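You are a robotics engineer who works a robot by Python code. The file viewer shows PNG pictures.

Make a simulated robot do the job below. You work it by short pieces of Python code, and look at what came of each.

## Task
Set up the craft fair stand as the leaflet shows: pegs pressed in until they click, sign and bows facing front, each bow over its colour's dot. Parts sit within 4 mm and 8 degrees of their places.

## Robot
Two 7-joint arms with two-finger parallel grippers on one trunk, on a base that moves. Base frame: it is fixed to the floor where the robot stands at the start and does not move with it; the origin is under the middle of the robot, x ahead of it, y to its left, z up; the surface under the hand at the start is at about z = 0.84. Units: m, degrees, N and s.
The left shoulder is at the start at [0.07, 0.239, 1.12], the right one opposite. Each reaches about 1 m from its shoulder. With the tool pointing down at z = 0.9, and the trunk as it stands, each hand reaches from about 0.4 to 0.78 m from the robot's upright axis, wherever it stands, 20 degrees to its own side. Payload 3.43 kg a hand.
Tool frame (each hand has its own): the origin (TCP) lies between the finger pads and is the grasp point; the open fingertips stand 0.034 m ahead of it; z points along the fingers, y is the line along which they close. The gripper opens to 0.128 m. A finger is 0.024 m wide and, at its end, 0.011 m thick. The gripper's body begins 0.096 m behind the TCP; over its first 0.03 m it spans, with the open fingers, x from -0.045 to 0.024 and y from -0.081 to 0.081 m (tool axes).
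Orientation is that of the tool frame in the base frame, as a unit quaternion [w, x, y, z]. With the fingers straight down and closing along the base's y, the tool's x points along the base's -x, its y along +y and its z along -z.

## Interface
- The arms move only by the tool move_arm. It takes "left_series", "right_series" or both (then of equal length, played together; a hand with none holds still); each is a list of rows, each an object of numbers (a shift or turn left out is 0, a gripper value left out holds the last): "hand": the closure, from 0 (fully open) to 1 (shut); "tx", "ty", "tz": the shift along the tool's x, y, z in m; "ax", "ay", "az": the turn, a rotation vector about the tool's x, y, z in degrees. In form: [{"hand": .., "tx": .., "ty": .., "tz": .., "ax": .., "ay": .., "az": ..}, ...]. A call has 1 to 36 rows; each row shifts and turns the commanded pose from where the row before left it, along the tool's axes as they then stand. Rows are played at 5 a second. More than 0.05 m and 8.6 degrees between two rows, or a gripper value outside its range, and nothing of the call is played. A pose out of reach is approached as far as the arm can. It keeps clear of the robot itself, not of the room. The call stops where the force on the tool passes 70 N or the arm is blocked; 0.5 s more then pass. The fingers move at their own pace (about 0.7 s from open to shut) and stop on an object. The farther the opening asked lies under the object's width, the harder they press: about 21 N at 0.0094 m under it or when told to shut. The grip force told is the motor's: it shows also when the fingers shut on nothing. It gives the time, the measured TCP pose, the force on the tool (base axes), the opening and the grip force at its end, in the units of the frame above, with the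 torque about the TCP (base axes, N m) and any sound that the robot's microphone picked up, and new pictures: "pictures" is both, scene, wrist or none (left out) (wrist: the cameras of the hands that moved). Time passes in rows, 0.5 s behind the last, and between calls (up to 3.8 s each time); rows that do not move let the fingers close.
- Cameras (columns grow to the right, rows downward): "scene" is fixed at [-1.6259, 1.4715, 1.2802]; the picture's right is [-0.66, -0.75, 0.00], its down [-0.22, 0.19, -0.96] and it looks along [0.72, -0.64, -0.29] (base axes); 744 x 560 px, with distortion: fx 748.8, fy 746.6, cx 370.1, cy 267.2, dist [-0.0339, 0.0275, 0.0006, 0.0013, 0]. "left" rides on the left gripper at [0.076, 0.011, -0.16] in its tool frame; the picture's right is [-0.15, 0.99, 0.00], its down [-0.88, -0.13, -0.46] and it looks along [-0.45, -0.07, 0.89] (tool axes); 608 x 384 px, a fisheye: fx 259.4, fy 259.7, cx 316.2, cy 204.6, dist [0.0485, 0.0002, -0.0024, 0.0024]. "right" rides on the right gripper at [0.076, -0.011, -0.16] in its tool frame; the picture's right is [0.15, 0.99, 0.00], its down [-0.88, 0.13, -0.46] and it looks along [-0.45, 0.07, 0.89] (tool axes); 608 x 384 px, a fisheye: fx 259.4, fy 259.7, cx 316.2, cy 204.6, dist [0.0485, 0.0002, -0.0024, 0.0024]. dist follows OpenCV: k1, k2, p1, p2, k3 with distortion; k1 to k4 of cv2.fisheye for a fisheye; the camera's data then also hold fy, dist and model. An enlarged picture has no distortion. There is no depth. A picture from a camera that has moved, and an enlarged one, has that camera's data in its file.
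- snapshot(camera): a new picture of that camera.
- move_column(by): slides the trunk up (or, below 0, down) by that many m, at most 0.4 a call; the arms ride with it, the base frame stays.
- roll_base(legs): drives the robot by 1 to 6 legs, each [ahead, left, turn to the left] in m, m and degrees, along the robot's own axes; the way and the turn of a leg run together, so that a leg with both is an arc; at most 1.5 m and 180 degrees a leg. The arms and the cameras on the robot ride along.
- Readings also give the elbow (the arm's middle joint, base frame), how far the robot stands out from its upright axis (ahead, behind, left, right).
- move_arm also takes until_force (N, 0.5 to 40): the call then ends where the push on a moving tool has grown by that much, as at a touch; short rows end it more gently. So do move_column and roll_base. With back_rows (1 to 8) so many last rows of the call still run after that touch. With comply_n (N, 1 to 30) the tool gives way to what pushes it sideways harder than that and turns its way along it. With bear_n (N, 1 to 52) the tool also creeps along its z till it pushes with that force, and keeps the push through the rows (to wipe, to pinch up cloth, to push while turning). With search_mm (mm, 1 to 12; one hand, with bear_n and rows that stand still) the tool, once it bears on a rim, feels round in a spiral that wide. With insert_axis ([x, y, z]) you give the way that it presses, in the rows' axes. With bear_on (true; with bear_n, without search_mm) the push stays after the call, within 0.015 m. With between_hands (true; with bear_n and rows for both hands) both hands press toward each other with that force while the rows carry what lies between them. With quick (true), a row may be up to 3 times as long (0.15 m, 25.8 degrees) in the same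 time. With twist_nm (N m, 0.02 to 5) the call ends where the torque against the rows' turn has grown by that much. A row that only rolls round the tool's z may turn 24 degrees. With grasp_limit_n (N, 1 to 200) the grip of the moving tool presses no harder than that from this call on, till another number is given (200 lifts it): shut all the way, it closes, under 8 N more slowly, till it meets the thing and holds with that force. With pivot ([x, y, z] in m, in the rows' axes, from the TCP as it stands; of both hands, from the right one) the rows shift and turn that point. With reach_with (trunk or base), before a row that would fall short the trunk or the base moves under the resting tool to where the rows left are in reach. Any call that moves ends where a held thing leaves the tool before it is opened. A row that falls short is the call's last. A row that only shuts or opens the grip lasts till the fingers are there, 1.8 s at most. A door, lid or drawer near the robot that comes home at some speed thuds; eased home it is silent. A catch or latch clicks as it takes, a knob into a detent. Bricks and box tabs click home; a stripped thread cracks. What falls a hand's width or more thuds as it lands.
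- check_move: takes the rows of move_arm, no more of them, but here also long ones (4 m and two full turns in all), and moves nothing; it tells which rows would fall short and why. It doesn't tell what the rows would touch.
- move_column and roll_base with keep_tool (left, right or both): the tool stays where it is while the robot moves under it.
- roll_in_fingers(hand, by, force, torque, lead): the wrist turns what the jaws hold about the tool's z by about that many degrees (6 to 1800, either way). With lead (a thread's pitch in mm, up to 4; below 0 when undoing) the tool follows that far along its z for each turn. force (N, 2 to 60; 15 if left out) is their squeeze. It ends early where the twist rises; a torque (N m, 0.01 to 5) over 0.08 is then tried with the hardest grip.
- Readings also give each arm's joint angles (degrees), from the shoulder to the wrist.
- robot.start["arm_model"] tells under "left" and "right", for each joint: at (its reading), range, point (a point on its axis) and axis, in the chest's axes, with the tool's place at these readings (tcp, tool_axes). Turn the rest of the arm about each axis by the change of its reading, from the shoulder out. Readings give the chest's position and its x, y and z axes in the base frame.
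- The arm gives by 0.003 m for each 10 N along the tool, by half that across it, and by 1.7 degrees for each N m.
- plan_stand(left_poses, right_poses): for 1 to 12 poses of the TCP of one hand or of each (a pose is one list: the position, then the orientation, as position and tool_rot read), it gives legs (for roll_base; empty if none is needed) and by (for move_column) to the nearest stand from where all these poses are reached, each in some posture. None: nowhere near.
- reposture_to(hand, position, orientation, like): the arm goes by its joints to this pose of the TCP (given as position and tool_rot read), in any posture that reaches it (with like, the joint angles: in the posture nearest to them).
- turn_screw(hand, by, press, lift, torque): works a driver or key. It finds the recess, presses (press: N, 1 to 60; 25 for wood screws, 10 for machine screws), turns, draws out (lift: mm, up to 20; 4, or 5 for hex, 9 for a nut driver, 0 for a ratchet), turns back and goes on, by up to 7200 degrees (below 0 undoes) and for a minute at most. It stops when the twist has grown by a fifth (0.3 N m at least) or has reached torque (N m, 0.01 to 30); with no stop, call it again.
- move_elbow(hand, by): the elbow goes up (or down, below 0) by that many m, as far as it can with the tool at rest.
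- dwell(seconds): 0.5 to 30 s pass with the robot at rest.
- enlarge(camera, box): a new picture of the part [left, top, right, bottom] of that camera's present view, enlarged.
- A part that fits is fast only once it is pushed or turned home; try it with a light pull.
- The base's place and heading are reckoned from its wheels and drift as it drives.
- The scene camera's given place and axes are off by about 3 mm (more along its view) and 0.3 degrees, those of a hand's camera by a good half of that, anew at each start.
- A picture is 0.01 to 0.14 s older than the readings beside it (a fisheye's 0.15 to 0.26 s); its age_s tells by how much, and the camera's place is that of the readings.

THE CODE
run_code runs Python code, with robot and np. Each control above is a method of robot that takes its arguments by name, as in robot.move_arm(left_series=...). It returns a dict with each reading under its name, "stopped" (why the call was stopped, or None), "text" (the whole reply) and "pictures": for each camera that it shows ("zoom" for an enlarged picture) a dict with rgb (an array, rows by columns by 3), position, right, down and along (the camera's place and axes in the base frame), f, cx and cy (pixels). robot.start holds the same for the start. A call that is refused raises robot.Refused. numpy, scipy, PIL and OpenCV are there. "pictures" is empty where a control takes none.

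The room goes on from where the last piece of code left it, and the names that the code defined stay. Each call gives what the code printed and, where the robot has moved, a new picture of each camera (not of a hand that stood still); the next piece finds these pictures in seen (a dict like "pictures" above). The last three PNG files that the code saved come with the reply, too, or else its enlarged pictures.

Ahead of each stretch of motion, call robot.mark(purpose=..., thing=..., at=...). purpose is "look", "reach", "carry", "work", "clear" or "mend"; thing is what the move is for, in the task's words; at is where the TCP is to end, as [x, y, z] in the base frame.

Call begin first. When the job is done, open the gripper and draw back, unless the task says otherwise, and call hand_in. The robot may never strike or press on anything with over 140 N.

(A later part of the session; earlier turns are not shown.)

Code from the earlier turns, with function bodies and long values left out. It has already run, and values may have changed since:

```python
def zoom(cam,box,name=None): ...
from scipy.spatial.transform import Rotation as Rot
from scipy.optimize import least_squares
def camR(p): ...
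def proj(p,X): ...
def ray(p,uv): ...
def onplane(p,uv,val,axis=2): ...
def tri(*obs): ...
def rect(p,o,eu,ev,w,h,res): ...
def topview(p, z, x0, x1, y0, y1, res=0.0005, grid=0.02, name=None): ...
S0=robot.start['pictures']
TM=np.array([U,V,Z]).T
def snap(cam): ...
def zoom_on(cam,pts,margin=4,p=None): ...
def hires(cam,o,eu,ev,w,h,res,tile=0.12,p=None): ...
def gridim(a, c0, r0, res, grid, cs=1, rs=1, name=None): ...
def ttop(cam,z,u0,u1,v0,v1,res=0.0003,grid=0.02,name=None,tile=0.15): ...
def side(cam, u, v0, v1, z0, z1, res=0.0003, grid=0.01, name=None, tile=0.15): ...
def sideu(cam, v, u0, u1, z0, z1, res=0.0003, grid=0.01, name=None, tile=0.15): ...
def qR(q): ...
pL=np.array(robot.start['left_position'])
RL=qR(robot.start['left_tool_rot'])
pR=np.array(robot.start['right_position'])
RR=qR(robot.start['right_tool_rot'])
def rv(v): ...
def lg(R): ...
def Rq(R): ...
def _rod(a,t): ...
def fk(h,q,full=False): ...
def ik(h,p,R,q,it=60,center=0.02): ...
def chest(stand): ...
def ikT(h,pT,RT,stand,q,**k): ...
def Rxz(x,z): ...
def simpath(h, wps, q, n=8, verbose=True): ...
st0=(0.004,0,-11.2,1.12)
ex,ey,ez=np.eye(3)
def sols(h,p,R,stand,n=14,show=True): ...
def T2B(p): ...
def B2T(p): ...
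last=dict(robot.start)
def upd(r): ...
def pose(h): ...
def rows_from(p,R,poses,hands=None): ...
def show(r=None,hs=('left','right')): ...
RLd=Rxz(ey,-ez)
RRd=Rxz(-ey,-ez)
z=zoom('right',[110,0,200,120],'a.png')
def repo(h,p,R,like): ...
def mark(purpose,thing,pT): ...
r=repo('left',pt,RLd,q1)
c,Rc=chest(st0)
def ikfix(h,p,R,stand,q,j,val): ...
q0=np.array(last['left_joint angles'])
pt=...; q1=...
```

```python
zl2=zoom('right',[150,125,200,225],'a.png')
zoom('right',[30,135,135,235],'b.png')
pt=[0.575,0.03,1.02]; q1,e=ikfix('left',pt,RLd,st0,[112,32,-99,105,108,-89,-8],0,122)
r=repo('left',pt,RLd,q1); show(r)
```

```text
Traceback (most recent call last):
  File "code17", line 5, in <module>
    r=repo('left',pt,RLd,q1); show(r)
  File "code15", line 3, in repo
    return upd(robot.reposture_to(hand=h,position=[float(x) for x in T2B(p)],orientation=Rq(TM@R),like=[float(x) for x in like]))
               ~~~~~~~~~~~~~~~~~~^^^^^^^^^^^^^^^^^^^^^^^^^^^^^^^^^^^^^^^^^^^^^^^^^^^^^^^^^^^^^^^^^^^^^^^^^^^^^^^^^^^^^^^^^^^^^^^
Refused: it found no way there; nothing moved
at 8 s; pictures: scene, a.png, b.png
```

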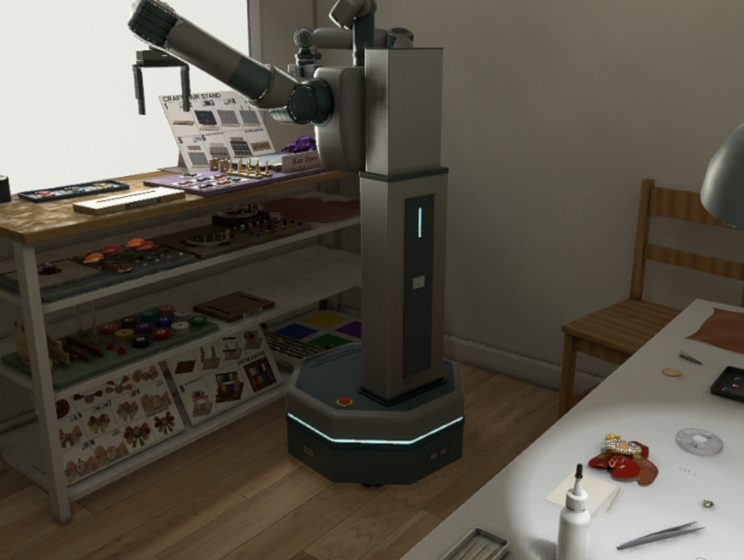

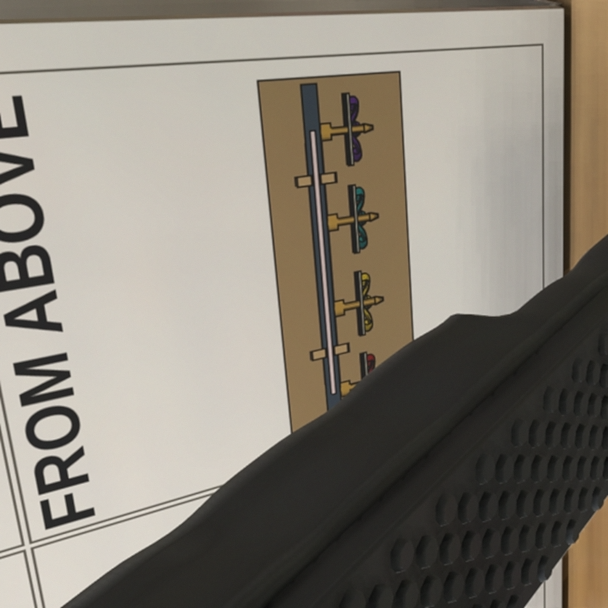

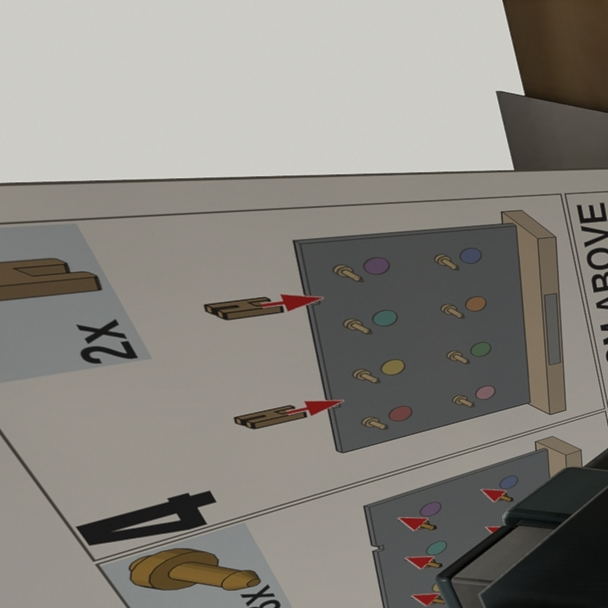

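```python
def jpath(h,q0,q1,stand):
    c,Rc=chest(stand); P=[];tip=[]
    for t in np.linspace(0,1,41):
        p,R=fk(h,q0*(1-t)+q1*t); p=c+Rc@p; R=Rc@R; P.append(p)
        tip.append(min((p+R@[a,b,0.034])[2] for a in (-.012,.012) for b in (-.075,.075)))
    P=np.array(P); d=P[-1]-P[0]; d/=np.linalg.norm(d); dev=np.linalg.norm(np.cross(P-P[0],d),axis=1).max()
    return P,np.array(tip),dev
for pt in ([0.575,0.03,1.0],[0.58,0.10,0.99],[0.6,0.12,1.0],[0.62,0.10,1.0],[0.58,0.2,1.0],[0.58,0.3,1.05],[0.6,0.06,0.99]):
  for j1 in (100,120,135):
    q1,e=ikfix('left',pt,RLd,st0,[112,32,-99,105,108,-89,-8],0,j1)
    P,tip,dev=jpath('left',q0,q1,st0)
    print(pt,np.round(q1),'%.4f'%e,'sink %.3f tipmin %.3f dev %.2f'%(pt[2]-P[:,2].min(),tip.min(),dev))
```

```text
[0.575, 0.03, 1.0] [100.  34. -86. 107. 101. -97.  -5.] 0.0000 sink 0.045 tipmin 0.891 dev 0.13
[0.575, 0.03, 1.0] [ 120.   32. -114.  107.  113.  -77.  -11.] 0.0000 sink 0.035 tipmin 0.894 dev 0.12
[0.575, 0.03, 1.0] [ 135.   22. -137.  107.  128.  -59.  -22.] 0.0000 sink 0.027 tipmin 0.897 dev 0.10
[0.58, 0.1, 0.99] [100.  44. -87. 111. 101. -96. -10.] 0.0000 sink 0.035 tipmin 0.895 dev 0.13
[0.58, 0.1, 0.99] [ 120.   41. -115.  111.  110.  -78.  -15.] 0.0000 sink 0.033 tipmin 0.892 dev 0.11
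[0.58, 0.1, 0.99] [ 135.   32. -138.  111.  122.  -62.  -24.] 0.0000 sink 0.032 tipmin 0.888 dev 0.10
[0.6, 0.12, 1.0] [100.  45. -86. 108. 100. -98. -15.] 0.0000 sink 0.041 tipmin 0.900 dev 0.13
[0.6, 0.12, 1.0] [ 120.   43. -114.  108.  110.  -81.  -20.] 0.0000 sink 0.042 tipmin 0.894 dev 0.12
[0.6, 0.12, 1.0] [ 135.   34. -138.  108.  122.  -64.  -28.] 0.0000 sink 0.044 tipmin 0.886 dev 0.11
[0.62, 0.1, 1.0] [100.  42. -87. 103. 100. -98. -16.] 0.0000 sink 0.047 tipmin 0.893 dev 0.13
[0.62, 0.1, 1.0] [ 120.   39. -116.  103.  112.  -79.  -22.] 0.0000 sink 0.047 tipmin 0.887 dev 0.12
[0.62, 0.1, 1.0] [ 135.   29. -141.  103.  127.  -62.  -32.] 0.0000 sink 0.048 tipmin 0.879 dev 0.11
[0.58, 0.2, 1.0] [ 100.   56.  -85.  114.  101. -100.  -20.] 0.0000 sink 0.031 tipmin 0.916 dev 0.12
[0.58, 0.2, 1.0] [ 120.   54. -112.  114.  107.  -86.  -23.] 0.0000 sink 0.037 tipmin 0.906 dev 0.11
[0.58, 0.2, 1.0] [ 135.   48. -134.  114.  114.  -73.  -28.] 0.0000 sink 0.043 tipmin 0.894 dev 0.11
[0.58, 0.3, 1.05] [ 100.   65.  -77.  110.  102. -110.  -32.] 0.0000 sink 0.040 tipmin 0.962 dev 0.11
[0.58, 0.3, 1.05] [ 120.   66. -103.  110.  107. -100.  -35.] 0.0000 sink 0.050 tipmin 0.947 dev 0.11
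[0.58, 0.3, 1.05] [ 135.   63. -123.  110.  111.  -92.  -37.] 0.0000 sink 0.060 tipmin 0.933 dev 0.11
[0.6, 0.06, 0.99] [100.  38. -88. 105. 100. -96. -11.] 0.0000 sink 0.042 tipmin 0.886 dev 0.13
[0.6, 0.06, 0.99] [ 120.   34. -117.  105.  112.  -76.  -16.] 0.0000 sink 0.037 tipmin 0.884 dev 0.12
[0.6, 0.06, 0.99] [ 135.   23. -141.  105.  129.  -58.  -28.] 0.0000 sink 0.036 tipmin 0.883 dev 0.11
at 8 s; pictures: none, as the robot has not moved
```

```python
for pt,j1 in (([0.58,0.28,1.04],100),([0.57,0.32,1.05],95)):
    q1,e=ikfix('left',pt,RLd,st0,[100,62,-80,110,102,-105,-30],0,j1)
    P,tip,dev=jpath('left',q0,q1,st0)
    print(pt,np.round(q1),'sink %.3f tipmin %.3f dev %.2f'%(pt[2]-P[:,2].min(),tip.min(),dev))
    try:
        r=repo('left',pt,RLd,q1); show(r); break
    except robot.Refused as e: print('refused',e)
```

```text
[0.58, 0.28, 1.04] [ 100.   64.  -78.  111.  102. -108.  -29.] sink 0.038 tipmin 0.952 dev 0.11
t 14.0 stopped: None
left pT [0.5803 0.2812 1.0395] x [ 0.0001  1.     -0.0013] z [-0.0015 -0.0013 -1.    ]
   F [0.2739 0.3535 0.1   ] M [ 0.0019  0.0098 -0.01  ] w 0.128 g 0.1 q [101.3, 63.9, -78.5, 111.4, 103.0, -108.0, -28.9]
right pT [ 0.5599 -0.3209  1.0602] x [ 0.0015 -1.     -0.0015] z [-0.0013  0.0015 -1.    ]
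   F [ 0.1564  0.2749 -0.5   ] M [-0.0334  0.0372 -0.01  ] w 0.1278 g 0.1 q [116.5, 36.8, -102.1, 95.4, 111.2, -92.2, -44.5]
at 14 s; pictures: scene, left
```

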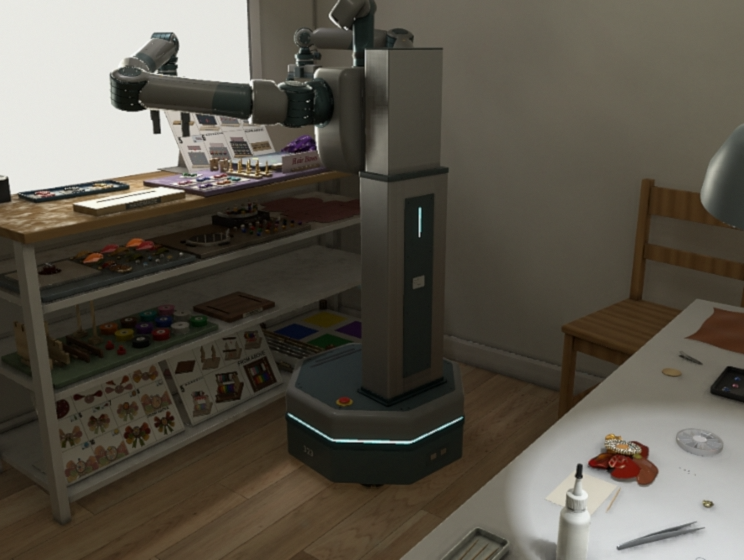

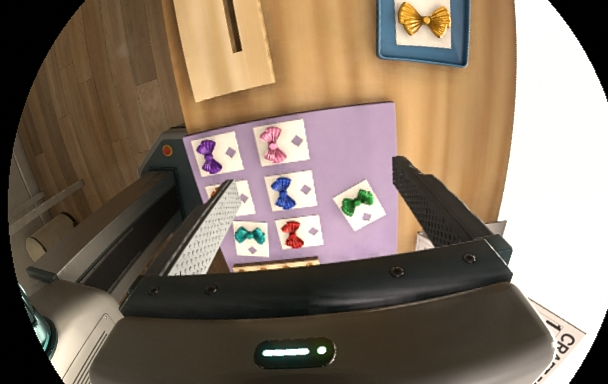

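```python
ttop('left',0.8585,0.39,0.70,0.06,0.45,res=0.0003,name='a.png',tile=0.13)
Rb=TM.T  # base axes expressed in table frame
def baseP(x,y,z): return B2T([x,y,z])
RLf=Rxz(ey,ex); RRf=Rxz(-ey,ex)
pl,Rl=pose('left'); pr,Rr=pose('right')
L=[([0.5925,0.012,0.98],RLd),([0.5925,0.009,0.905],RLd),([0.5925,0.006,0.98],RLd),(baseP(0.62,0.216,1.08),Rb@RLf),(baseP(0.595,0.216,0.9735),Rb@RLf)]
Rr_=[([0.5925,-0.312,0.98],RRd),([0.5925,-0.310,0.905],RRd),([0.5925,-0.307,0.98],RRd),(baseP(0.62,-0.098,1.08),Rb@RRf),(baseP(0.595,-0.098,0.9735),Rb@RRf)]
r=robot.check_move(left_series=rows_from(pl,Rl,L),right_series=rows_from(pr,Rr,Rr_)); print(r['text'], {k:v for k,v in r.items() if k not in('text','pictures')})
simpath('left',[(pl,Rl,st0)]+[(a,b,st0) for a,b in L],last['left_joint angles'])
simpath('right',[(pr,Rr,st0)]+[(a,b,st0) for a,b in Rr_],last['right_joint angles']);
```

```text
every row is in reach {'stopped': None, 'every row is in reach': ''}
   left [105.  32. -97. 104. 103. -88.  -8.] err 0.0000 margin 11 elbow [0.52 0.34 1.22]
   left [ 98.  32. -99. 105.  96. -84.  -6.] err 0.0000 margin 28 elbow [0.52 0.34 1.17]
   left [105.  31. -97. 103. 103. -88.  -8.] err 0.0000 margin 27 elbow [0.52 0.34 1.22]
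   left [ 87.  51. -95. 143.  -7. -92.   3.] err 0.0016 margin 1 elbow [0.46 0.47 1.1 ]
   left [ 35.  45. -55. 142. -27. -79. -21.] err 0.0018 margin 1 elbow [0.37 0.46 0.87]
   right [105.  34. -99.  92. 103. -89. -44.] err 0.0000 margin 23 elbow [ 0.33 -0.53  1.21]
   right [ 97.  35. -98.  94.  96. -86. -43.] err 0.0000 margin 26 elbow [ 0.34 -0.53  1.16]
   right [104.  34. -97.  92. 102. -91. -44.] err 0.0000 margin 24 elbow [ 0.34 -0.53  1.21]
   right [  96.   29. -105.  138.   -1. -108.   13.] err 0.0000 margin 6 elbow [ 0.37 -0.5   1.15]
   right [ 53.  30. -79. 137. -31. -99. -17.] err 0.0000 margin 6 elbow [ 0.3  -0.49  0.89]
at 14 s; pictures: scene, a.png
```

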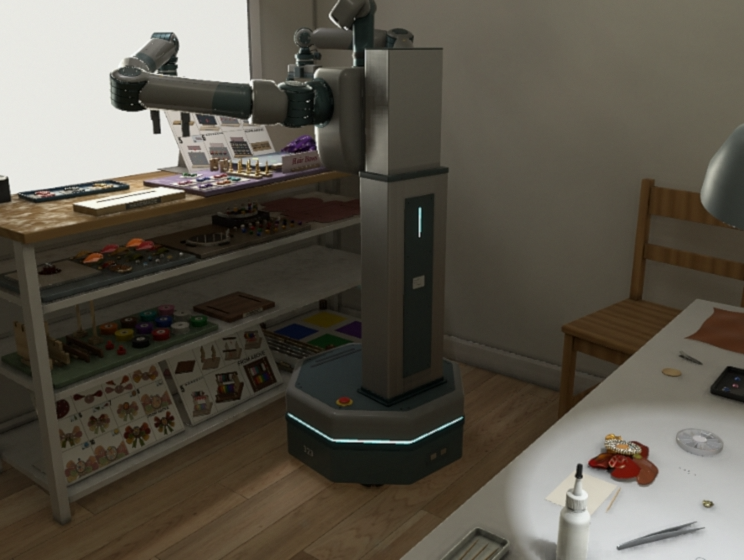

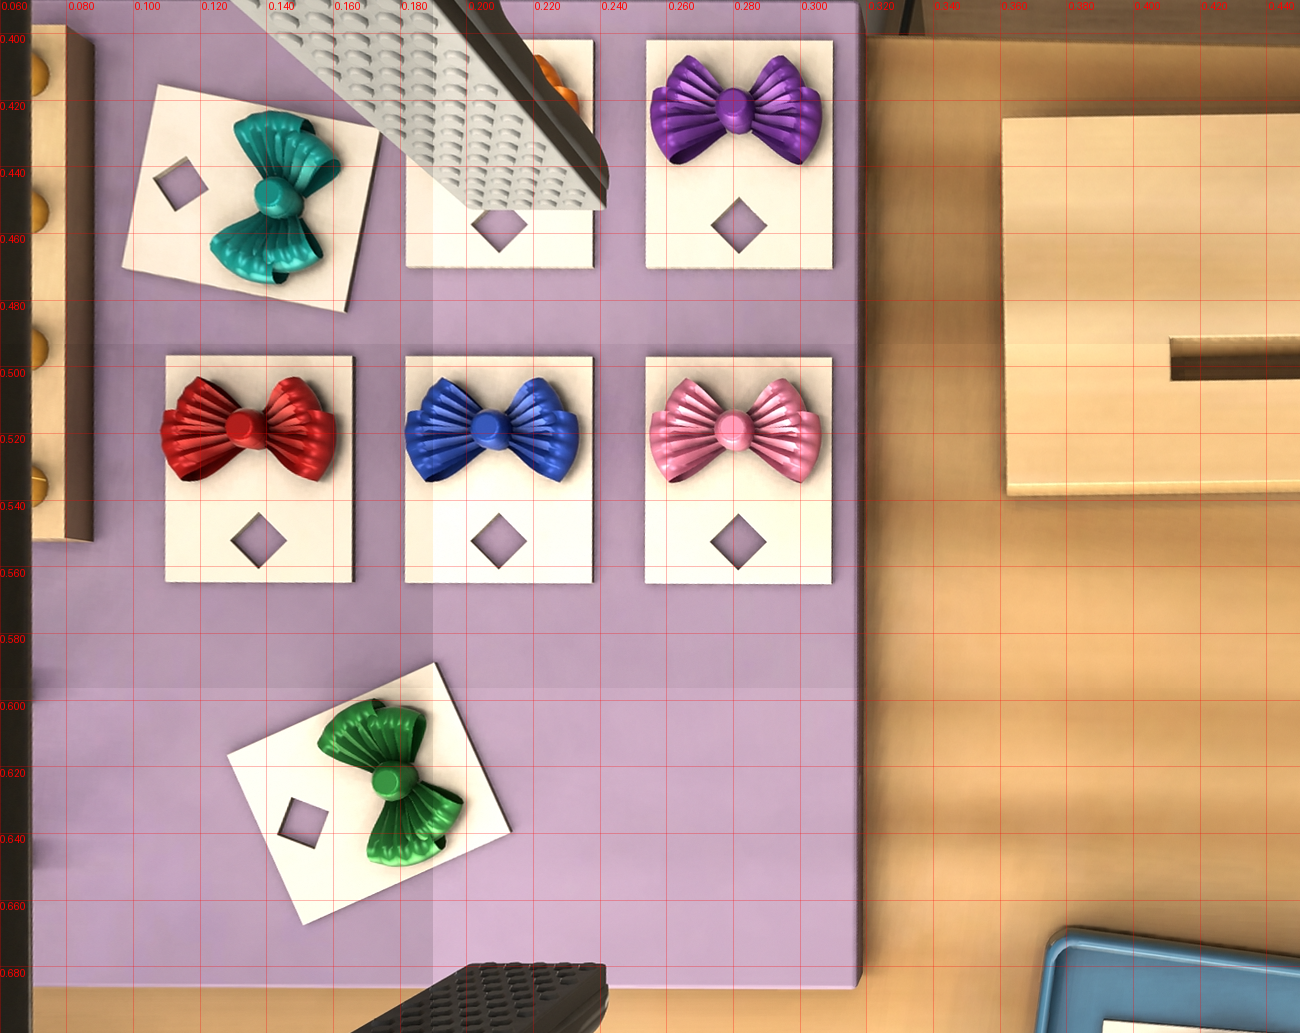

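```python
VIEWS={};OBS=[]
CAMT={'left':np.array([0.076,0.011,-0.16]),'right':np.array([0.076,-0.011,-0.16])}
def addview(name,cam,campos,Rtool,epoch=0): VIEWS[name]=dict(cam=cam,o=np.array(campos,float),R=np.array(Rtool),epoch=epoch)
def addobs(view,z,u0,v0,res,d):
    for k,(c,r) in d.items():
        X=T2B([u0+r*res,v0+c*res,z]); dd=X-VIEWS[view]['o']; OBS.append((view,k,dd/np.linalg.norm(dd),X))
addview('R0','right',S0['right']['position'],RR); addview('L0','left',S0['left']['position'],RL)
addview('R1','right',zl2['position'],TM@Rxz([0.0015,-1,0],-ez))
pl1=snap('left'); addview('L1','left',pl1['position'],qR(last['left_tool_rot']))
def C(n,*pts): return {n+str(i):p for i,p in enumerate(pts) if p is not None}
N=None
addobs('R0',0.859,0.40,-0.02,0.0003,{**C('or',(671,20),(858,21),(858,247),(671,247)),**C('pu',(911,21),(1098,21),(1098,248),(911,248)),**C('bl',(671,337),(858,337),(858,564),(671,564)),**C('pi',(911,337),(1098,337),(1098,564),(911,564)),**C('te',(423,66),(645,110),(609,293),(387,248)),**C('re',(431,337),(618,337)),**C('gr',N,N,(570,907),(493,737)),**C('pegB',(357,103),(357,256),(357,409),(357,563))})
addobs('L0',0.859,0.40,-0.02,0.0003,{**C('or',(673,24),(860,25),(860,251),(673,250)),**C('pu',(913,25),(1099,26),(1099,252),(913,251)),**C('bl',(672,340),(858,341),(858,567)),**C('pi',(912,342),(1098,342),(1098,568),(911,568)),**C('te',(424,68),(646,113),(611,295),(388,251)),**C('re',(432,339),(619,339)),**C('gr',(700,646),(775,815),(569,909)),**C('pegB',(171,77),(171,229),(171,381),(171,533))})
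addobs('L1',0.8585,0.39,0.06,0.0003,{**C('or',N,(593,40),(593,267),(406,267)),**C('pu',(646,41),(832,41),(832,268),(646,268)),**C('re',(166,356),(353,356)),**C('bl',(406,357),(593,357),(593,583),(406,583)),**C('pi',(646,357),(832,358),(832,584),(645,583)),**C('te',(158,85),N,(345,312),(122,267)),**C('gr',(435,662),(511,832),(303,925),(227,755)),**C('base',(1002,119),N,N,(1007,495)),**C('slot',(1170,338),N,N,(1171,381))})
addobs('L0',0.865,0.40,0.32,0.0003,{**C('base',(137,106),(1123,94),(1127,453),(141,467)),**C('slot',(302,323),(965,313),(965,355),(302,364))})
addobs('R0',0.885,0.38,-0.36,0.0003,dict(hpi=(1059,606),hgr=(822,607),hre=(1059,903),hye=(821.5,903),dpi=(1059,507.5),dgr=(821.5,508),dye=(821,804.5),dte=(583.5,804.5),cL=(1181,336),cR=(225,335)))
addobs('L0',0.885,0.38,-0.36,0.0003,dict(hbl=(359,605),hor=(597,607),hgr=(834.5,608),hpi=(1072,609),hpu=(358,902),hte=(596,903.5),dbl=(358,507),dor=(596,508),dgr=(834,509),dpi=(1071.5,510),dpu=(357,803),dte=(595,804.5),dye=(833,805.5),cL=(1195,339)))
addobs('R1',0.882,0.44,-0.32,0.00025,dict(hbl=(247.5,492),hor=(535,492.5),hgr=(821.5,493),hpu=(247,852),hte=(534.5,852),hye=(821.5,852),dbl=(248,372),dor=(535.5,373),dpu=(247.5,732),dte=(535,732),cR=(100,165)))
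def zgroup(k):
    if k[:2] in('or','pu','bl','pi','te','re','gr','ye'): return 'card'
    if k.startswith(('base','slot')): return 'base'
    if k.startswith('peg'): return 'peg'
    if k[0] in 'hd' or k in('cL','cR'): return 'board'
    return k
def BA(verbose=True,vs_t=0.0004,vs_r=0.06,TOOLOBS=()):
    pts=sorted({o[1] for o in OBS}); grp=sorted({zgroup(k) for k in pts}); vs=sorted(VIEWS); eps=sorted({v['epoch'] for v in VIEWS.values()})
    X0={}
    for o in OBS: X0.setdefault(o[1],o[3])
    z0={g:np.mean([X0[k][2] for k in pts if zgroup(k)==g]) for g in grp}
    nP=len(pts); i_v=12; i_e=i_v+6*len(vs); i_g=i_e+6*len(eps); i_p=i_g+len(grp)
    x0=np.r_[np.zeros(i_g),[z0[g] for g in grp],np.array([X0[k][:2] for k in pts]).ravel()]
    pi=np.array([pts.index(o[1]) for o in OBS]); gi=np.array([grp.index(zgroup(k)) for k in pts]); vi=np.array([vs.index(o[0]) for o in OBS]); D=np.array([o[2] for o in OBS])
    def f(x):
        P=np.c_[x[i_p:].reshape(-1,2),x[i_g:i_p][gi]]; O=[];Q=[]
        for j,n in enumerate(vs):
            v=VIEWS[n]; c=x[0:6] if v['cam']=='left' else x[6:12]; w=x[i_v+6*j:i_v+6*j+6]; e=x[i_e+6*eps.index(v['epoch']):][:6]
            Re=rv(e[3:]); O.append(Re@(v['o']+v['R']@c[:3]+w[:3]-[0,0,0.86])+[0,0,0.86]+e[:3]); Q.append(Re@rv(w[3:])@rv(v['R']@c[3:]))
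        O=np.array(O)[vi];Q=np.array(Q)[vi]; d=np.einsum('nij,nj->ni',Q,D); r=np.cross(P[pi]-O,d)/0.0003
        pr=[x[0:12]/np.tile([.0018]*3+[np.radians(.2)]*3,2),x[i_v:i_e]/np.tile([vs_t]*3+[np.radians(vs_r)]*3,len(vs))]
        for j,e in enumerate(eps): pr.append(x[i_e+6*j:i_e+6*j+6]/(np.array([1e-6]*6) if j==0 else np.array([.05,.05,.0003,.0003,.0003,.1])))
        for fn in TOOLOBS: pr.append(fn(x[0:6],x[6:12]))
        return np.r_[r.ravel(),np.concatenate(pr)]
    s=least_squares(f,x0,x_scale=0.001); x=s.x
    cov=np.linalg.inv(s.jac.T@s.jac); sd=np.sqrt(np.diag(cov))
    P={k:np.r_[x[i_p+2*i:i_p+2*i+2],x[i_g+gi[i]]] for i,k in enumerate(pts)}
    if verbose:
        print('rms mm',np.sqrt(np.mean(s.fun[:3*len(OBS)]**2)*1.5)*0.3)
        for n,a in (('left',0),('right',6)): print(n,'dt mm',x[a:a+3]*1e3,'+-',sd[a:a+3]*1e3,'dw deg',np.degrees(x[a+3:a+6]),'+-',np.degrees(sd[a+3:a+6]))
        for j,n in enumerate(vs): print(' view',n,np.round(x[i_v+6*j:i_v+6*j+3]*1e3,2),np.round(np.degrees(x[i_v+6*j+3:i_v+6*j+6]),3))
        for j,e in enumerate(eps[1:],1): print(' epoch',e,x[i_e+6*j:i_e+6*j+3],np.degrees(x[i_e+6*j+3:i_e+6*j+6]))
        print({g:(round(x[i_g+i],4),round(sd[i_g+i],4)) for i,g in enumerate(grp)})
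    return dict(left=x[0:6],right=x[6:12],P=P,ep={e:x[i_e+6*j:i_e+6*j+6] for j,e in enumerate(eps)})
ba=BA()
for k in ba['P']:
    if k[:2] in('pi','ba','sl','pe','cL','cR') or k[0]=='h': print(k,B2T(ba['P'][k]))
```

```text
rms mm 0.133393354314256
left dt mm [ 3.6355  2.3309 -0.4144] +- [0.7452 0.713  1.331 ] dw deg [-0.1198 -0.0478 -0.0994] +- [0.0752 0.0795 0.0931]
right dt mm [1.8594 0.6564 0.4127] +- [0.7873 0.8011 1.331 ] dw deg [-0.027   0.0254  0.0758] +- [0.0867 0.0872 0.0972]
 view L0 [-0.18 -0.19  0.11] [-0.037  0.011  0.039]
 view L1 [ 0.3   0.05 -0.09] [-0.006 -0.049 -0.03 ]
 view R0 [-0.15  0.07  0.06] [0.007 0.011 0.004]
 view R1 [ 0.03  0.07 -0.08] [ 0.009 -0.003 -0.011]
{'base': (np.float64(0.857), np.float64(0.0016)), 'board': (np.float64(0.8787), np.float64(0.0015)), 'card': (np.float64(0.8563), np.float64(0.0015)), 'peg': (np.float64(0.9081), np.float64(0.0015))}
base0 [0.4289 0.3638 0.857 ]
base1 [0.4248 0.666  0.857 ]
base2 [0.5348 0.6675 0.857 ]
base3 [0.5408 0.3653 0.857 ]
cL [ 0.4807 -0.0045  0.8787]
cR [ 0.4799 -0.2959  0.8787]
hbl [ 0.5624 -0.2588  0.8787]
hgr [ 0.563  -0.1141  0.8787]
hor [ 0.5627 -0.1864  0.8787]
hpi [ 0.563  -0.0418  0.8787]
hpu [ 0.653  -0.2591  0.8787]
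hre [ 0.6534 -0.0419  0.8787]
hte [ 0.6532 -0.1866  0.8787]
hye [ 0.6533 -0.1143  0.8787]
pegB0 [0.4207 0.077  0.9081]
pegB1 [0.4608 0.077  0.9081]
pegB2 [0.501  0.077  0.9081]
pegB3 [0.5414 0.077  0.9081]
pi0 [0.5004 0.2562 0.8563]
pi1 [0.5004 0.3124 0.8563]
pi2 [0.5688 0.3125 0.8563]
pi3 [0.5687 0.256  0.8563]
slot0 [0.495  0.4144 0.857 ]
slot1 [0.492  0.6177 0.857 ]
slot2 [0.5049 0.6177 0.857 ]
slot3 [0.5078 0.4146 0.857 ]
at 14 s; pictures: none, as the robot has not moved
```

```python
from scipy.ndimage import gaussian_filter1d
def dense(wps,ds=0.001,L=0.30):
    # wps: list of (p,R); returns dense list of p, quaternion, and waypoint parameter
    P=[];Q=[];S=[]
    for i,((p0,R0),(p1,R1)) in enumerate(zip(wps[:-1],wps[1:])):
        p0=np.array(p0,float);p1=np.array(p1,float); w=lg(R1@R0.T)
        n=max(2,int(np.ceil(max(np.linalg.norm(p1-p0),np.linalg.norm(w)*L)/ds)))
        t=np.linspace(0,1,n,endpoint=False); P.append(p0+t[:,None]*(p1-p0)); Q.append((Rot.from_rotvec(t[:,None]*w)*Rot.from_matrix(R0)).as_quat()); S.append(i+t)
    P=np.vstack(P+[np.array(wps[-1][0],float)]);Q=np.vstack(Q+[Rot.from_matrix(wps[-1][1]).as_quat()]);S=np.r_[np.concatenate(S),len(wps)-1]
    for i in range(1,len(Q)):
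        if Q[i]@Q[i-1]<0: Q[i]=-Q[i]
    return P,Q,S
def _sm(A,sig):
    if sig<=0 or len(A)<3: return A
    n=min(len(A)-1,int(4*sig)+1); B=np.vstack([2*A[0]-A[n:0:-1],A,2*A[-1]-A[-2:-n-2:-1]])
    return gaussian_filter1d(B,sig,axis=0,mode='nearest',radius=n)[n:-n]
def plan(wps,v=0.042,w=7.8,blend=0.008,n=None,ease=(2,3)):
    P,Q,S=dense(wps); P=_sm(P,blend/0.001); Q=_sm(Q,blend/0.001); Q/=np.linalg.norm(Q,axis=1)[:,None]
    Rs=Rot.from_quat(Q); dp=np.linalg.norm(np.diff(P,axis=0),axis=1); da=np.degrees((Rs[1:]*Rs[:-1].inv()).magnitude())
    s=np.r_[0,np.cumsum(np.maximum(dp/v,da/w)+1e-9)]
    def prof(k):
        i=np.arange(k); return np.minimum(1,np.minimum((i+1)/(ease[0]+0.5),(k-i)/(ease[1]+0.8)))
    if n is None:
        n=1
        while prof(n).sum()<s[-1]: n+=1
    c=np.cumsum(prof(n)); c*=s[-1]/c[-1]; f=np.interp(c,s,np.arange(len(s)))
    out=[];par=[]
    for x in f:
        i=min(int(x),len(s)-2); t=x-i; q=Q[i]*(1-t)+Q[i+1]*t
        out.append((P[i]*(1-t)+P[i+1]*t,Rot.from_quat(q).as_matrix())); par.append(S[i]*(1-t)+S[i+1]*t)
    out[-1]=(np.array(wps[-1][0],float),wps[-1][1])
    return out,np.array(par)
def clos(width): return float(np.clip(1-width/0.128,0,1))
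def mkrows(h,wps,hand=None,start=None,**k):
    p,R=start if start is not None else pose(h)
    poses,par=plan([(p,R)]+list(wps),**k); hands=None
    if hand is not None:
        hands=[hand(s) for s in par] if callable(hand) else [hand]*len(poses)
    return rows_from(p,R,poses,hands)
def go(h,wps,hand=None,check=True,mv={},tail=(),**k):
    rows=mkrows(h,wps,hand,**k)+list(tail)
    r=None
    for i in range(0,len(rows),36):
        part=rows[i:i+36]
        if check:
            c=robot.check_move(**{h+'_series':part})
            if 'every row is in reach' not in c['text']: raise RuntimeError(c['text'])
        r=upd(robot.move_arm(**{h+'_series':part},**mv))
        if r['stopped']: break
    return r
def go2(wl,wr,hl=None,hr=None,mv={},check=True,**k):
    n=max(len(mkrows('left',wl,**k)),len(mkrows('right',wr,**k)))
    a=mkrows('left',wl,hl,n=n,**k); b=mkrows('right',wr,hr,n=n,**k)
    if check:
        c=robot.check_move(left_series=a,right_series=b)
        if 'every row is in reach' not in c['text']: raise RuntimeError(c['text'])
    return upd(robot.move_arm(left_series=a,right_series=b,**mv))
s15=np.tan(np.radians(1.5))
RLb=Rxz(ey,[0,-s15,-1]); RRb=Rxz(-ey,[0,s15,-1])
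mark('reach','board',[0.592,0.012,0.903])
r=go2([([0.592,0.06,1.02],RLb),([0.592,0.013,0.99],RLb),([0.592,0.012,0.96],RLb)],[([0.592,-0.314,0.99],RRb),([0.592,-0.313,0.96],RRb)])
show(r); print(last['robot x, y, heading'],last['chest position'],last['chest axes'])
```

```text
t 17.3 stopped: None
{"left joints allow a turn about the tool's z of": [160.0, -180.0], "right joints allow a turn about the tool's z of": [230.0, -120.0]}
left pT [0.5943 0.0122 0.9611] x [-0.0014  0.9997 -0.0243] z [ 0.0019 -0.0243 -0.9997]
   F [ 0.0398 -0.3137  0.2   ] M [-0.0197  0.0549 -0.01  ] w 0.128 g 0.0 q [94.1, 32.5, -83.4, 105.2, 95.5, -96.1, -5.5]
right pT [ 0.5936 -0.3127  0.9601] x [ 0.0014 -0.9997 -0.0243] z [-0.0019  0.0243 -0.9997]
   F [-0.1369 -0.1768 -0.1   ] M [ 0.0196 -0.0039  0.03  ] w 0.1278 g 0.1 q [107.2, 34.9, -104.4, 93.6, 104.6, -83.8, -45.1]
[0.0014, -0.0025, -0.1] [0.0058, 0.0, 1.12] [[1.0, 0.0, -0.0047], [0.0, 1.0, 0.0001], [0.0047, -0.0001, 1.0]]
at 17 s; pictures: scene, right, left
```

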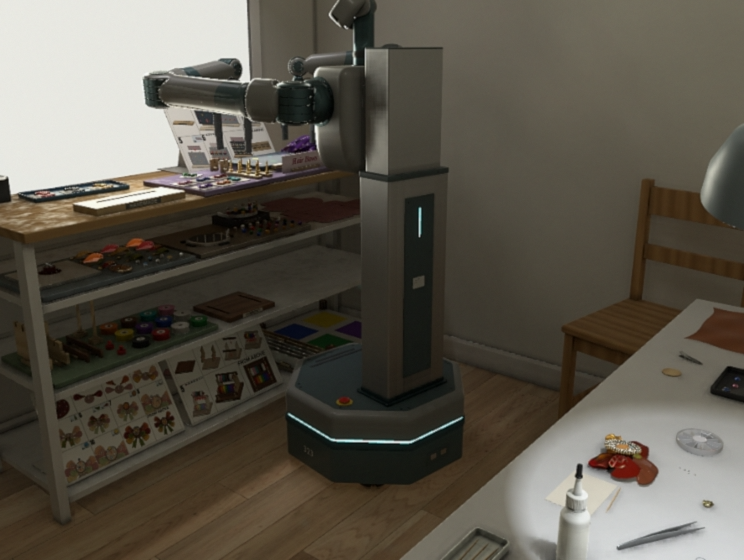

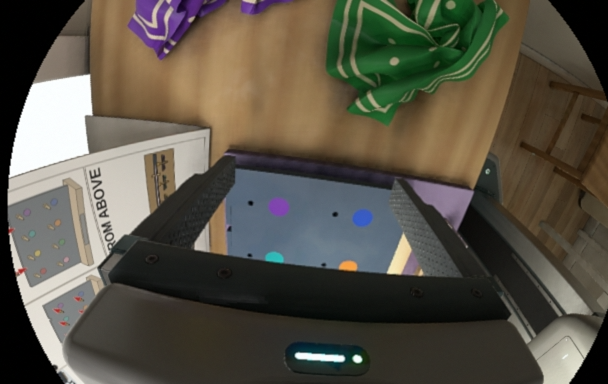

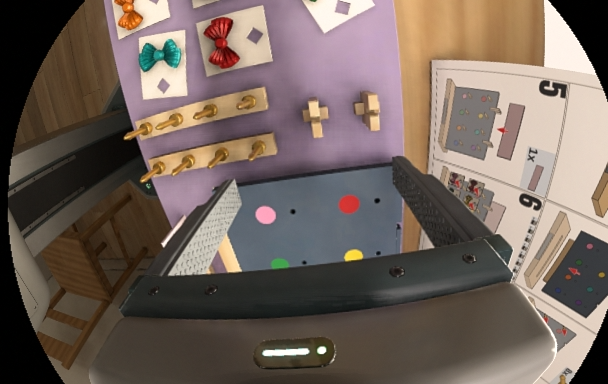

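```python
ttop('left',0.880,0.39,0.70,-0.13,0.20,res=0.0003,name='a.png',tile=0.11)
ttop('right',0.880,0.44,0.70,-0.33,-0.16,res=0.00025,name='b.png',tile=0.1)
zoom('left',[290,80,400,150],'c.png');
pl2=snap('left');pr2=snap('right')
addview('L2','left',pl2['position'],qR(last['left_tool_rot']));addview('R2','right',pr2['position'],qR(last['right_tool_rot']))
```

```text
at 17 s; pictures: a.png, b.png, c.png
```

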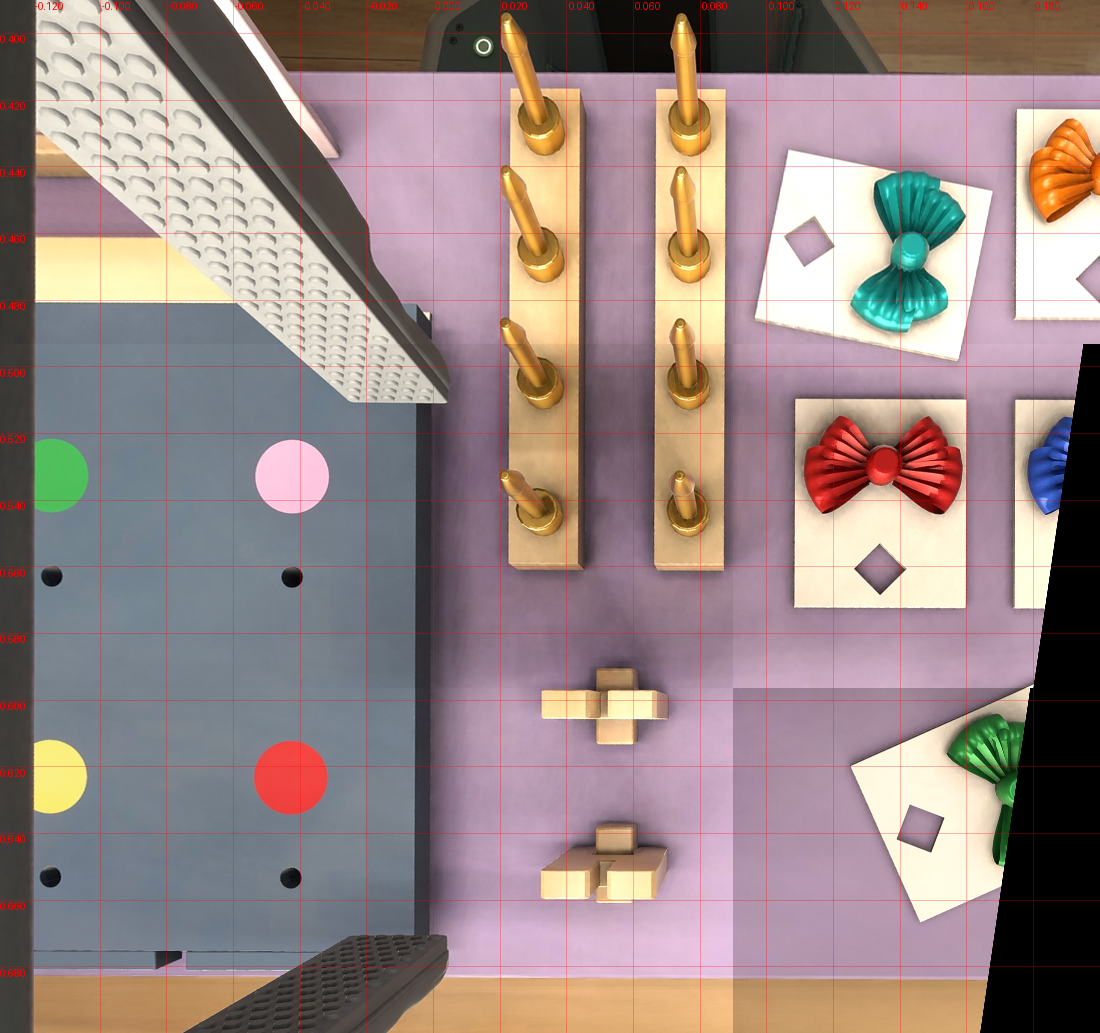

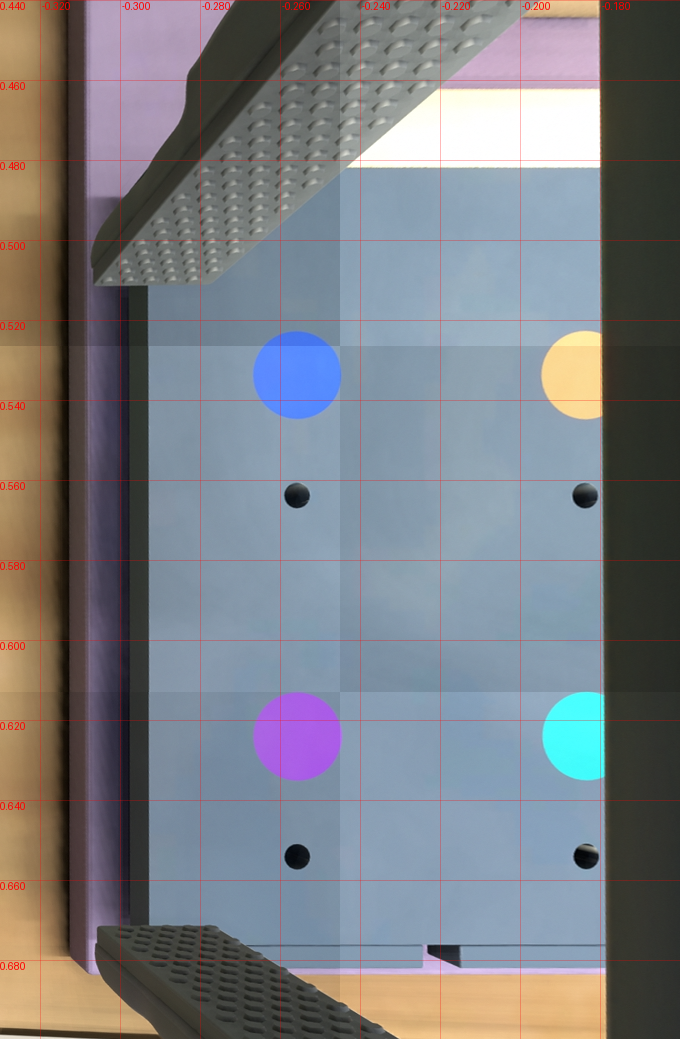

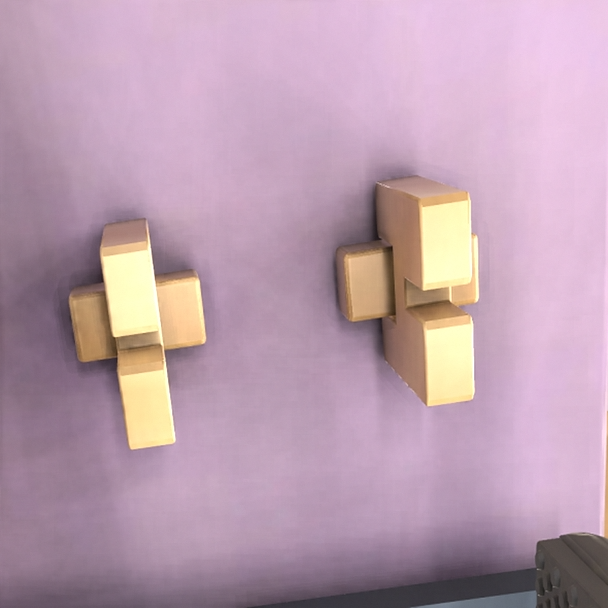

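```python
addobs('L2',0.880,0.39,-0.13,0.0003,{**dict(hgr=(51.5,576),hpi=(292,577),hye=(50,877),hre=(290.5,878),dpi=(292,476.5),cL=(417,304)),**C('te',(789,150),(992,191),(958,359),(755,317)),**C('re',(795,399),(966,399)),**C('or',(1017,109),N,N,(1016,318)),**C('bl',(1015,400),N,N,(1015,606)),**C('gr',N,N,(920,921),(851,766)),**C('pegB',(682,17),(681,170),(680,322),(680,474)),**C('pegA',(506,17),(506,170),(505,322),(505,474))})
addobs('R0',0.859,0.40,-0.02,0.0003,C('pegA',(180,103),(180,256),(180,409),(180,563)))
addobs('R2',0.880,0.44,-0.33,0.00025,dict(hbl=(297,495.5),hor=(585,495.5),hpu=(297,856.5),hte=(586,856),dbl=(297.5,375),dpu=(297.5,736)))
ba=BA()
for k in ba['P']:
    if k[:2] in('pi','ba','sl','pe','cL','cR') or k[0]=='h': print(k,B2T(ba['P'][k]))
def toolview(h,x,y0,y1,z0,z1,res,name,grid=0.005,tile=0.1):
    p=np.array(last[h+'_position']);R=qR(last[h+'_tool_rot'])
    a=hires(h,p+R@[x,y0,z0],R[:,1],R[:,2],y1-y0,z1-z0,res,tile=tile); gridim(a,y0,z0,res,grid,name=name); return a
toolview('left',0.012,-0.09,0.09,-0.02,0.045,0.00013,'a.png',grid=0.01,tile=0.065);toolview('right',0.012,-0.09,0.09,-0.02,0.045,0.00013,'b.png',grid=0.01,tile=0.065);
```

```text
rms mm 0.1348369908323912
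left dt mm [ 1.953   0.854  -0.2381] +- [0.5564 0.5098 1.2997] dw deg [-0.0734 -0.0364 -0.199 ] +- [0.0585 0.0641 0.0789]
right dt mm [0.9528 1.1643 0.2744] +- [0.6821 0.6284 1.3047] dw deg [ 0.0714 -0.0383  0.0485] +- [0.0763 0.0808 0.0846]
 view L0 [-0.56 -0.21 -0.11] [-0.039  0.038  0.01 ]
 view L1 [1.02 0.3  0.12] [ 0.003 -0.14  -0.018]
 view L2 [-0.68 -0.71  0.01] [-0.035  0.088  0.024]
 view R0 [-0.14  0.45  0.04] [0.041 0.022 0.031]
 view R1 [ 0.28  0.53 -0.1 ] [ 0.058 -0.039 -0.022]
 view R2 [ 0.08 -0.36  0.04] [-0.024 -0.003 -0.013]
{'base': (np.float64(0.8592), np.float64(0.0015)), 'board': (np.float64(0.8806), np.float64(0.0014)), 'card': (np.float64(0.8584), np.float64(0.0014)), 'peg': (np.float64(0.91), np.float64(0.0014))}
base0 [0.4296 0.3619 0.8592]
base1 [0.425  0.6621 0.8592]
base2 [0.5343 0.6638 0.8592]
base3 [0.5407 0.3636 0.8592]
cL [ 0.4815 -0.0042  0.8806]
cR [ 0.4811 -0.2945  0.8806]
hbl [ 0.5632 -0.2575  0.8806]
hgr [ 0.5636 -0.1133  0.8806]
hor [ 0.5634 -0.1854  0.8806]
hpi [ 0.5635 -0.0413  0.8806]
hpu [ 0.6533 -0.2576  0.8806]
hre [ 0.6537 -0.0413  0.8806]
hte [ 0.6534 -0.1854  0.8806]
hye [ 0.6537 -0.1134  0.8806]
pegA0 [0.4216 0.0308 0.91  ]
pegA1 [0.4616 0.0309 0.91  ]
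pegA2 [0.5016 0.0308 0.91  ]
pegA3 [0.5416 0.0309 0.91  ]
pegB0 [0.4216 0.077  0.91  ]
pegB1 [0.4616 0.0769 0.91  ]
pegB2 [0.5016 0.0769 0.91  ]
pegB3 [0.5416 0.077  0.91  ]
pi0 [0.5007 0.2551 0.8584]
pi1 [0.5007 0.311  0.8584]
pi2 [0.5686 0.3111 0.8584]
pi3 [0.5686 0.255  0.8584]
slot0 [0.4951 0.4124 0.8592]
slot1 [0.4919 0.6143 0.8592]
slot2 [0.5047 0.6143 0.8592]
slot3 [0.5078 0.4126 0.8592]
at 17 s; pictures: a.png, b.png
```

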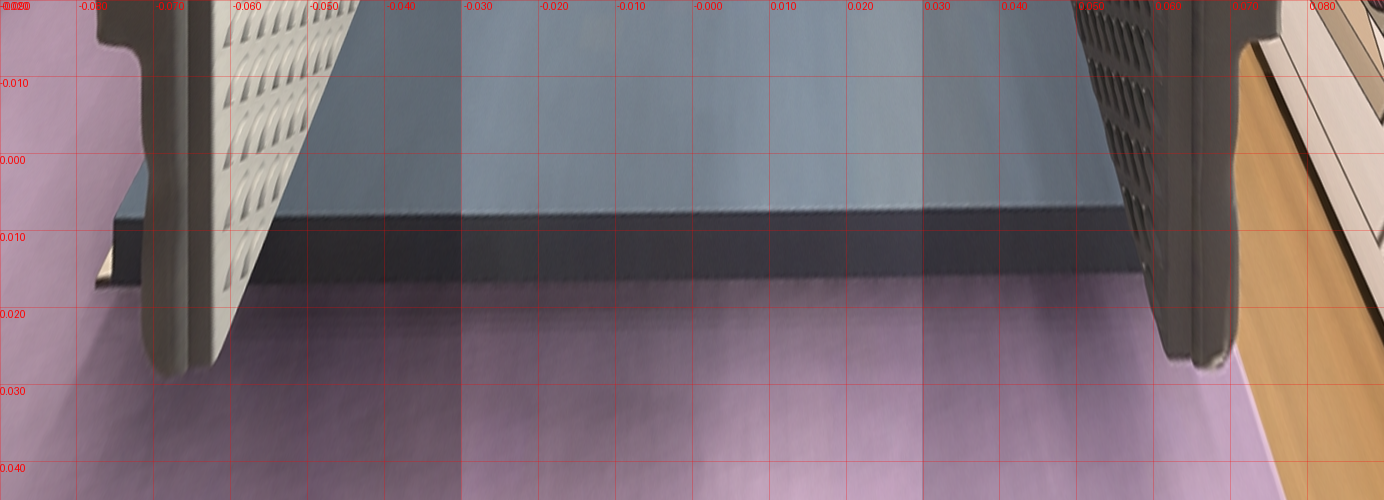

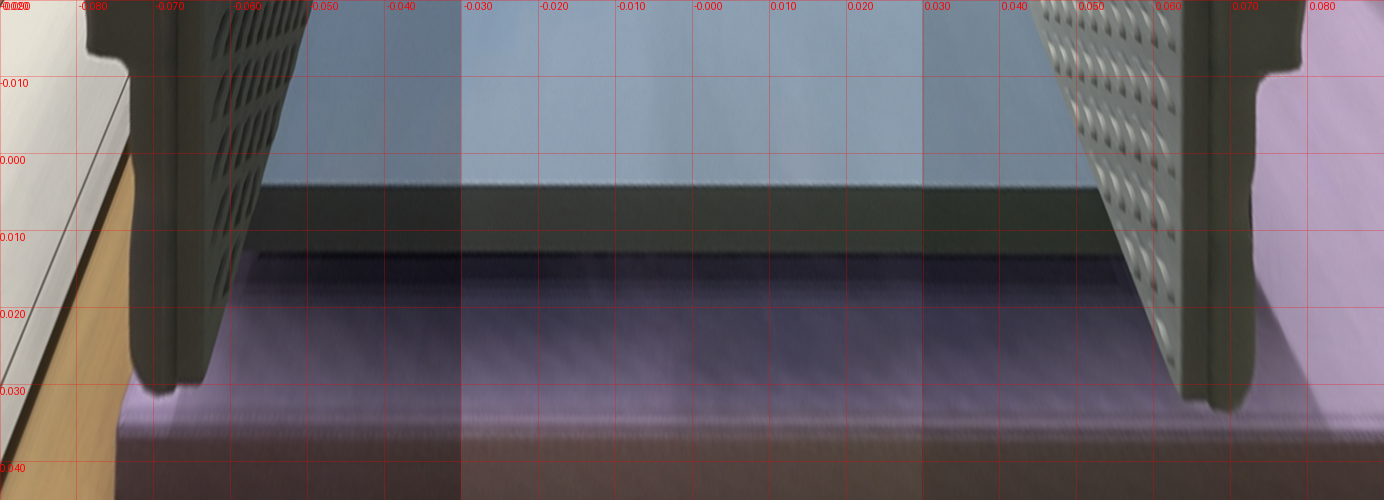

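```python
r=robot.snapshot(camera='left'); print(r['text']); print(r.keys())
def camrel(p,pt,Rt): return Rt.T@(p['position']-pt), camR(p)@Rt
CAMREL={'left':camrel(S0['left'],pL,RL),'right':camrel(S0['right'],pR,RR)}
print(CAMREL)
def toolfromcam(h,p):
    t,M=CAMREL[h]; R=camR(p).T@M; return p['position']-R@t,R
for h in('left','right'):
    p=snap(h); a,b=toolfromcam(h,p); print(h,B2T(a),pose(h)[0],np.degrees(lg(TM.T@b@pose(h)[1].T)))
```

```text
taken
dict_keys(['stopped', 'text', 'taken', 'pictures'])
{'left': (array([ 0.077 ,  0.0128, -0.1604]), array([[-0.1471,  0.9891, -0.0012],
       [-0.8808, -0.1315, -0.4548],
       [-0.45  , -0.0658,  0.8906]])), 'right': (array([ 0.0766, -0.011 , -0.16  ]), array([[ 0.1466,  0.9892,  0.0003],
       [-0.8807,  0.1307, -0.4553],
       [-0.4504,  0.0665,  0.8903]]))}
left [0.5937 0.0096 0.9602] [0.5943 0.0122 0.9611] [-0.0832  0.0017 -0.0415]
right [ 0.5927 -0.3113  0.9584] [ 0.5936 -0.3127  0.9601] [ 0.0754 -0.0866  0.1185]
at 17 s; pictures: none, as the robot has not moved
```

```python
r=robot.dwell(seconds=0.5); show(r); print(last['robot x, y, heading'],last['chest position'],last['chest axes'])
for h in('left','right'):
    p=snap(h); print(h,B2T(p['position']),camrel(p,np.array(last[h+'_position']),qR(last[h+'_tool_rot'])))
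print(B2T(pl2['position']),B2T(pr2['position']))
```

```text
t 17.8 stopped: None
{'left_mean force': [-0.08, 0.06, 0.11], 'right_mean force': [0.27, 0.07, 0.15]}
left pT [0.5943 0.0123 0.961 ] x [-0.0014  0.9997 -0.0243] z [ 0.0019 -0.0243 -0.9997]
   F [-0.0398  0.3137  0.4   ] M [ 0.0156  0.0275 -0.03  ] w 0.128 g 0.1 q [94.1, 32.5, -83.4, 105.2, 95.5, -96.1, -5.5]
right pT [ 0.5936 -0.3127  0.96  ] x [ 0.0014 -0.9997 -0.0243] z [-0.0019  0.0243 -0.9997]
   F [-0.4312 -0.1185  0.7   ] M [0.0216 0.0059 0.03  ] w 0.1278 g 0.1 q [107.2, 34.9, -104.4, 93.6, 104.6, -83.8, -45.1]
[0.0014, -0.0025, -0.1] [0.0058, -0.0001, 1.12] [[1.0, 0.0, -0.0046], [0.0, 1.0, 0.0002], [0.0046, -0.0002, 1.0]]
left [0.6062 0.0908 1.1185] (array([ 0.0746,  0.0123, -0.1593]), array([[-0.1476,  0.989 , -0.0014],
       [-0.8802, -0.132 , -0.456 ],
       [-0.4512, -0.066 ,  0.89  ]]))
right [ 0.6041 -0.3919  1.1164] (array([ 0.0753, -0.0101, -0.1583]), array([[ 0.1486,  0.9889,  0.0019],
       [-0.8798,  0.1331, -0.4563],
       [-0.4514,  0.0661,  0.8898]]))
[0.6062 0.0907 1.1186] [ 0.6041 -0.3919  1.1164]
at 18 s; pictures: scene
```

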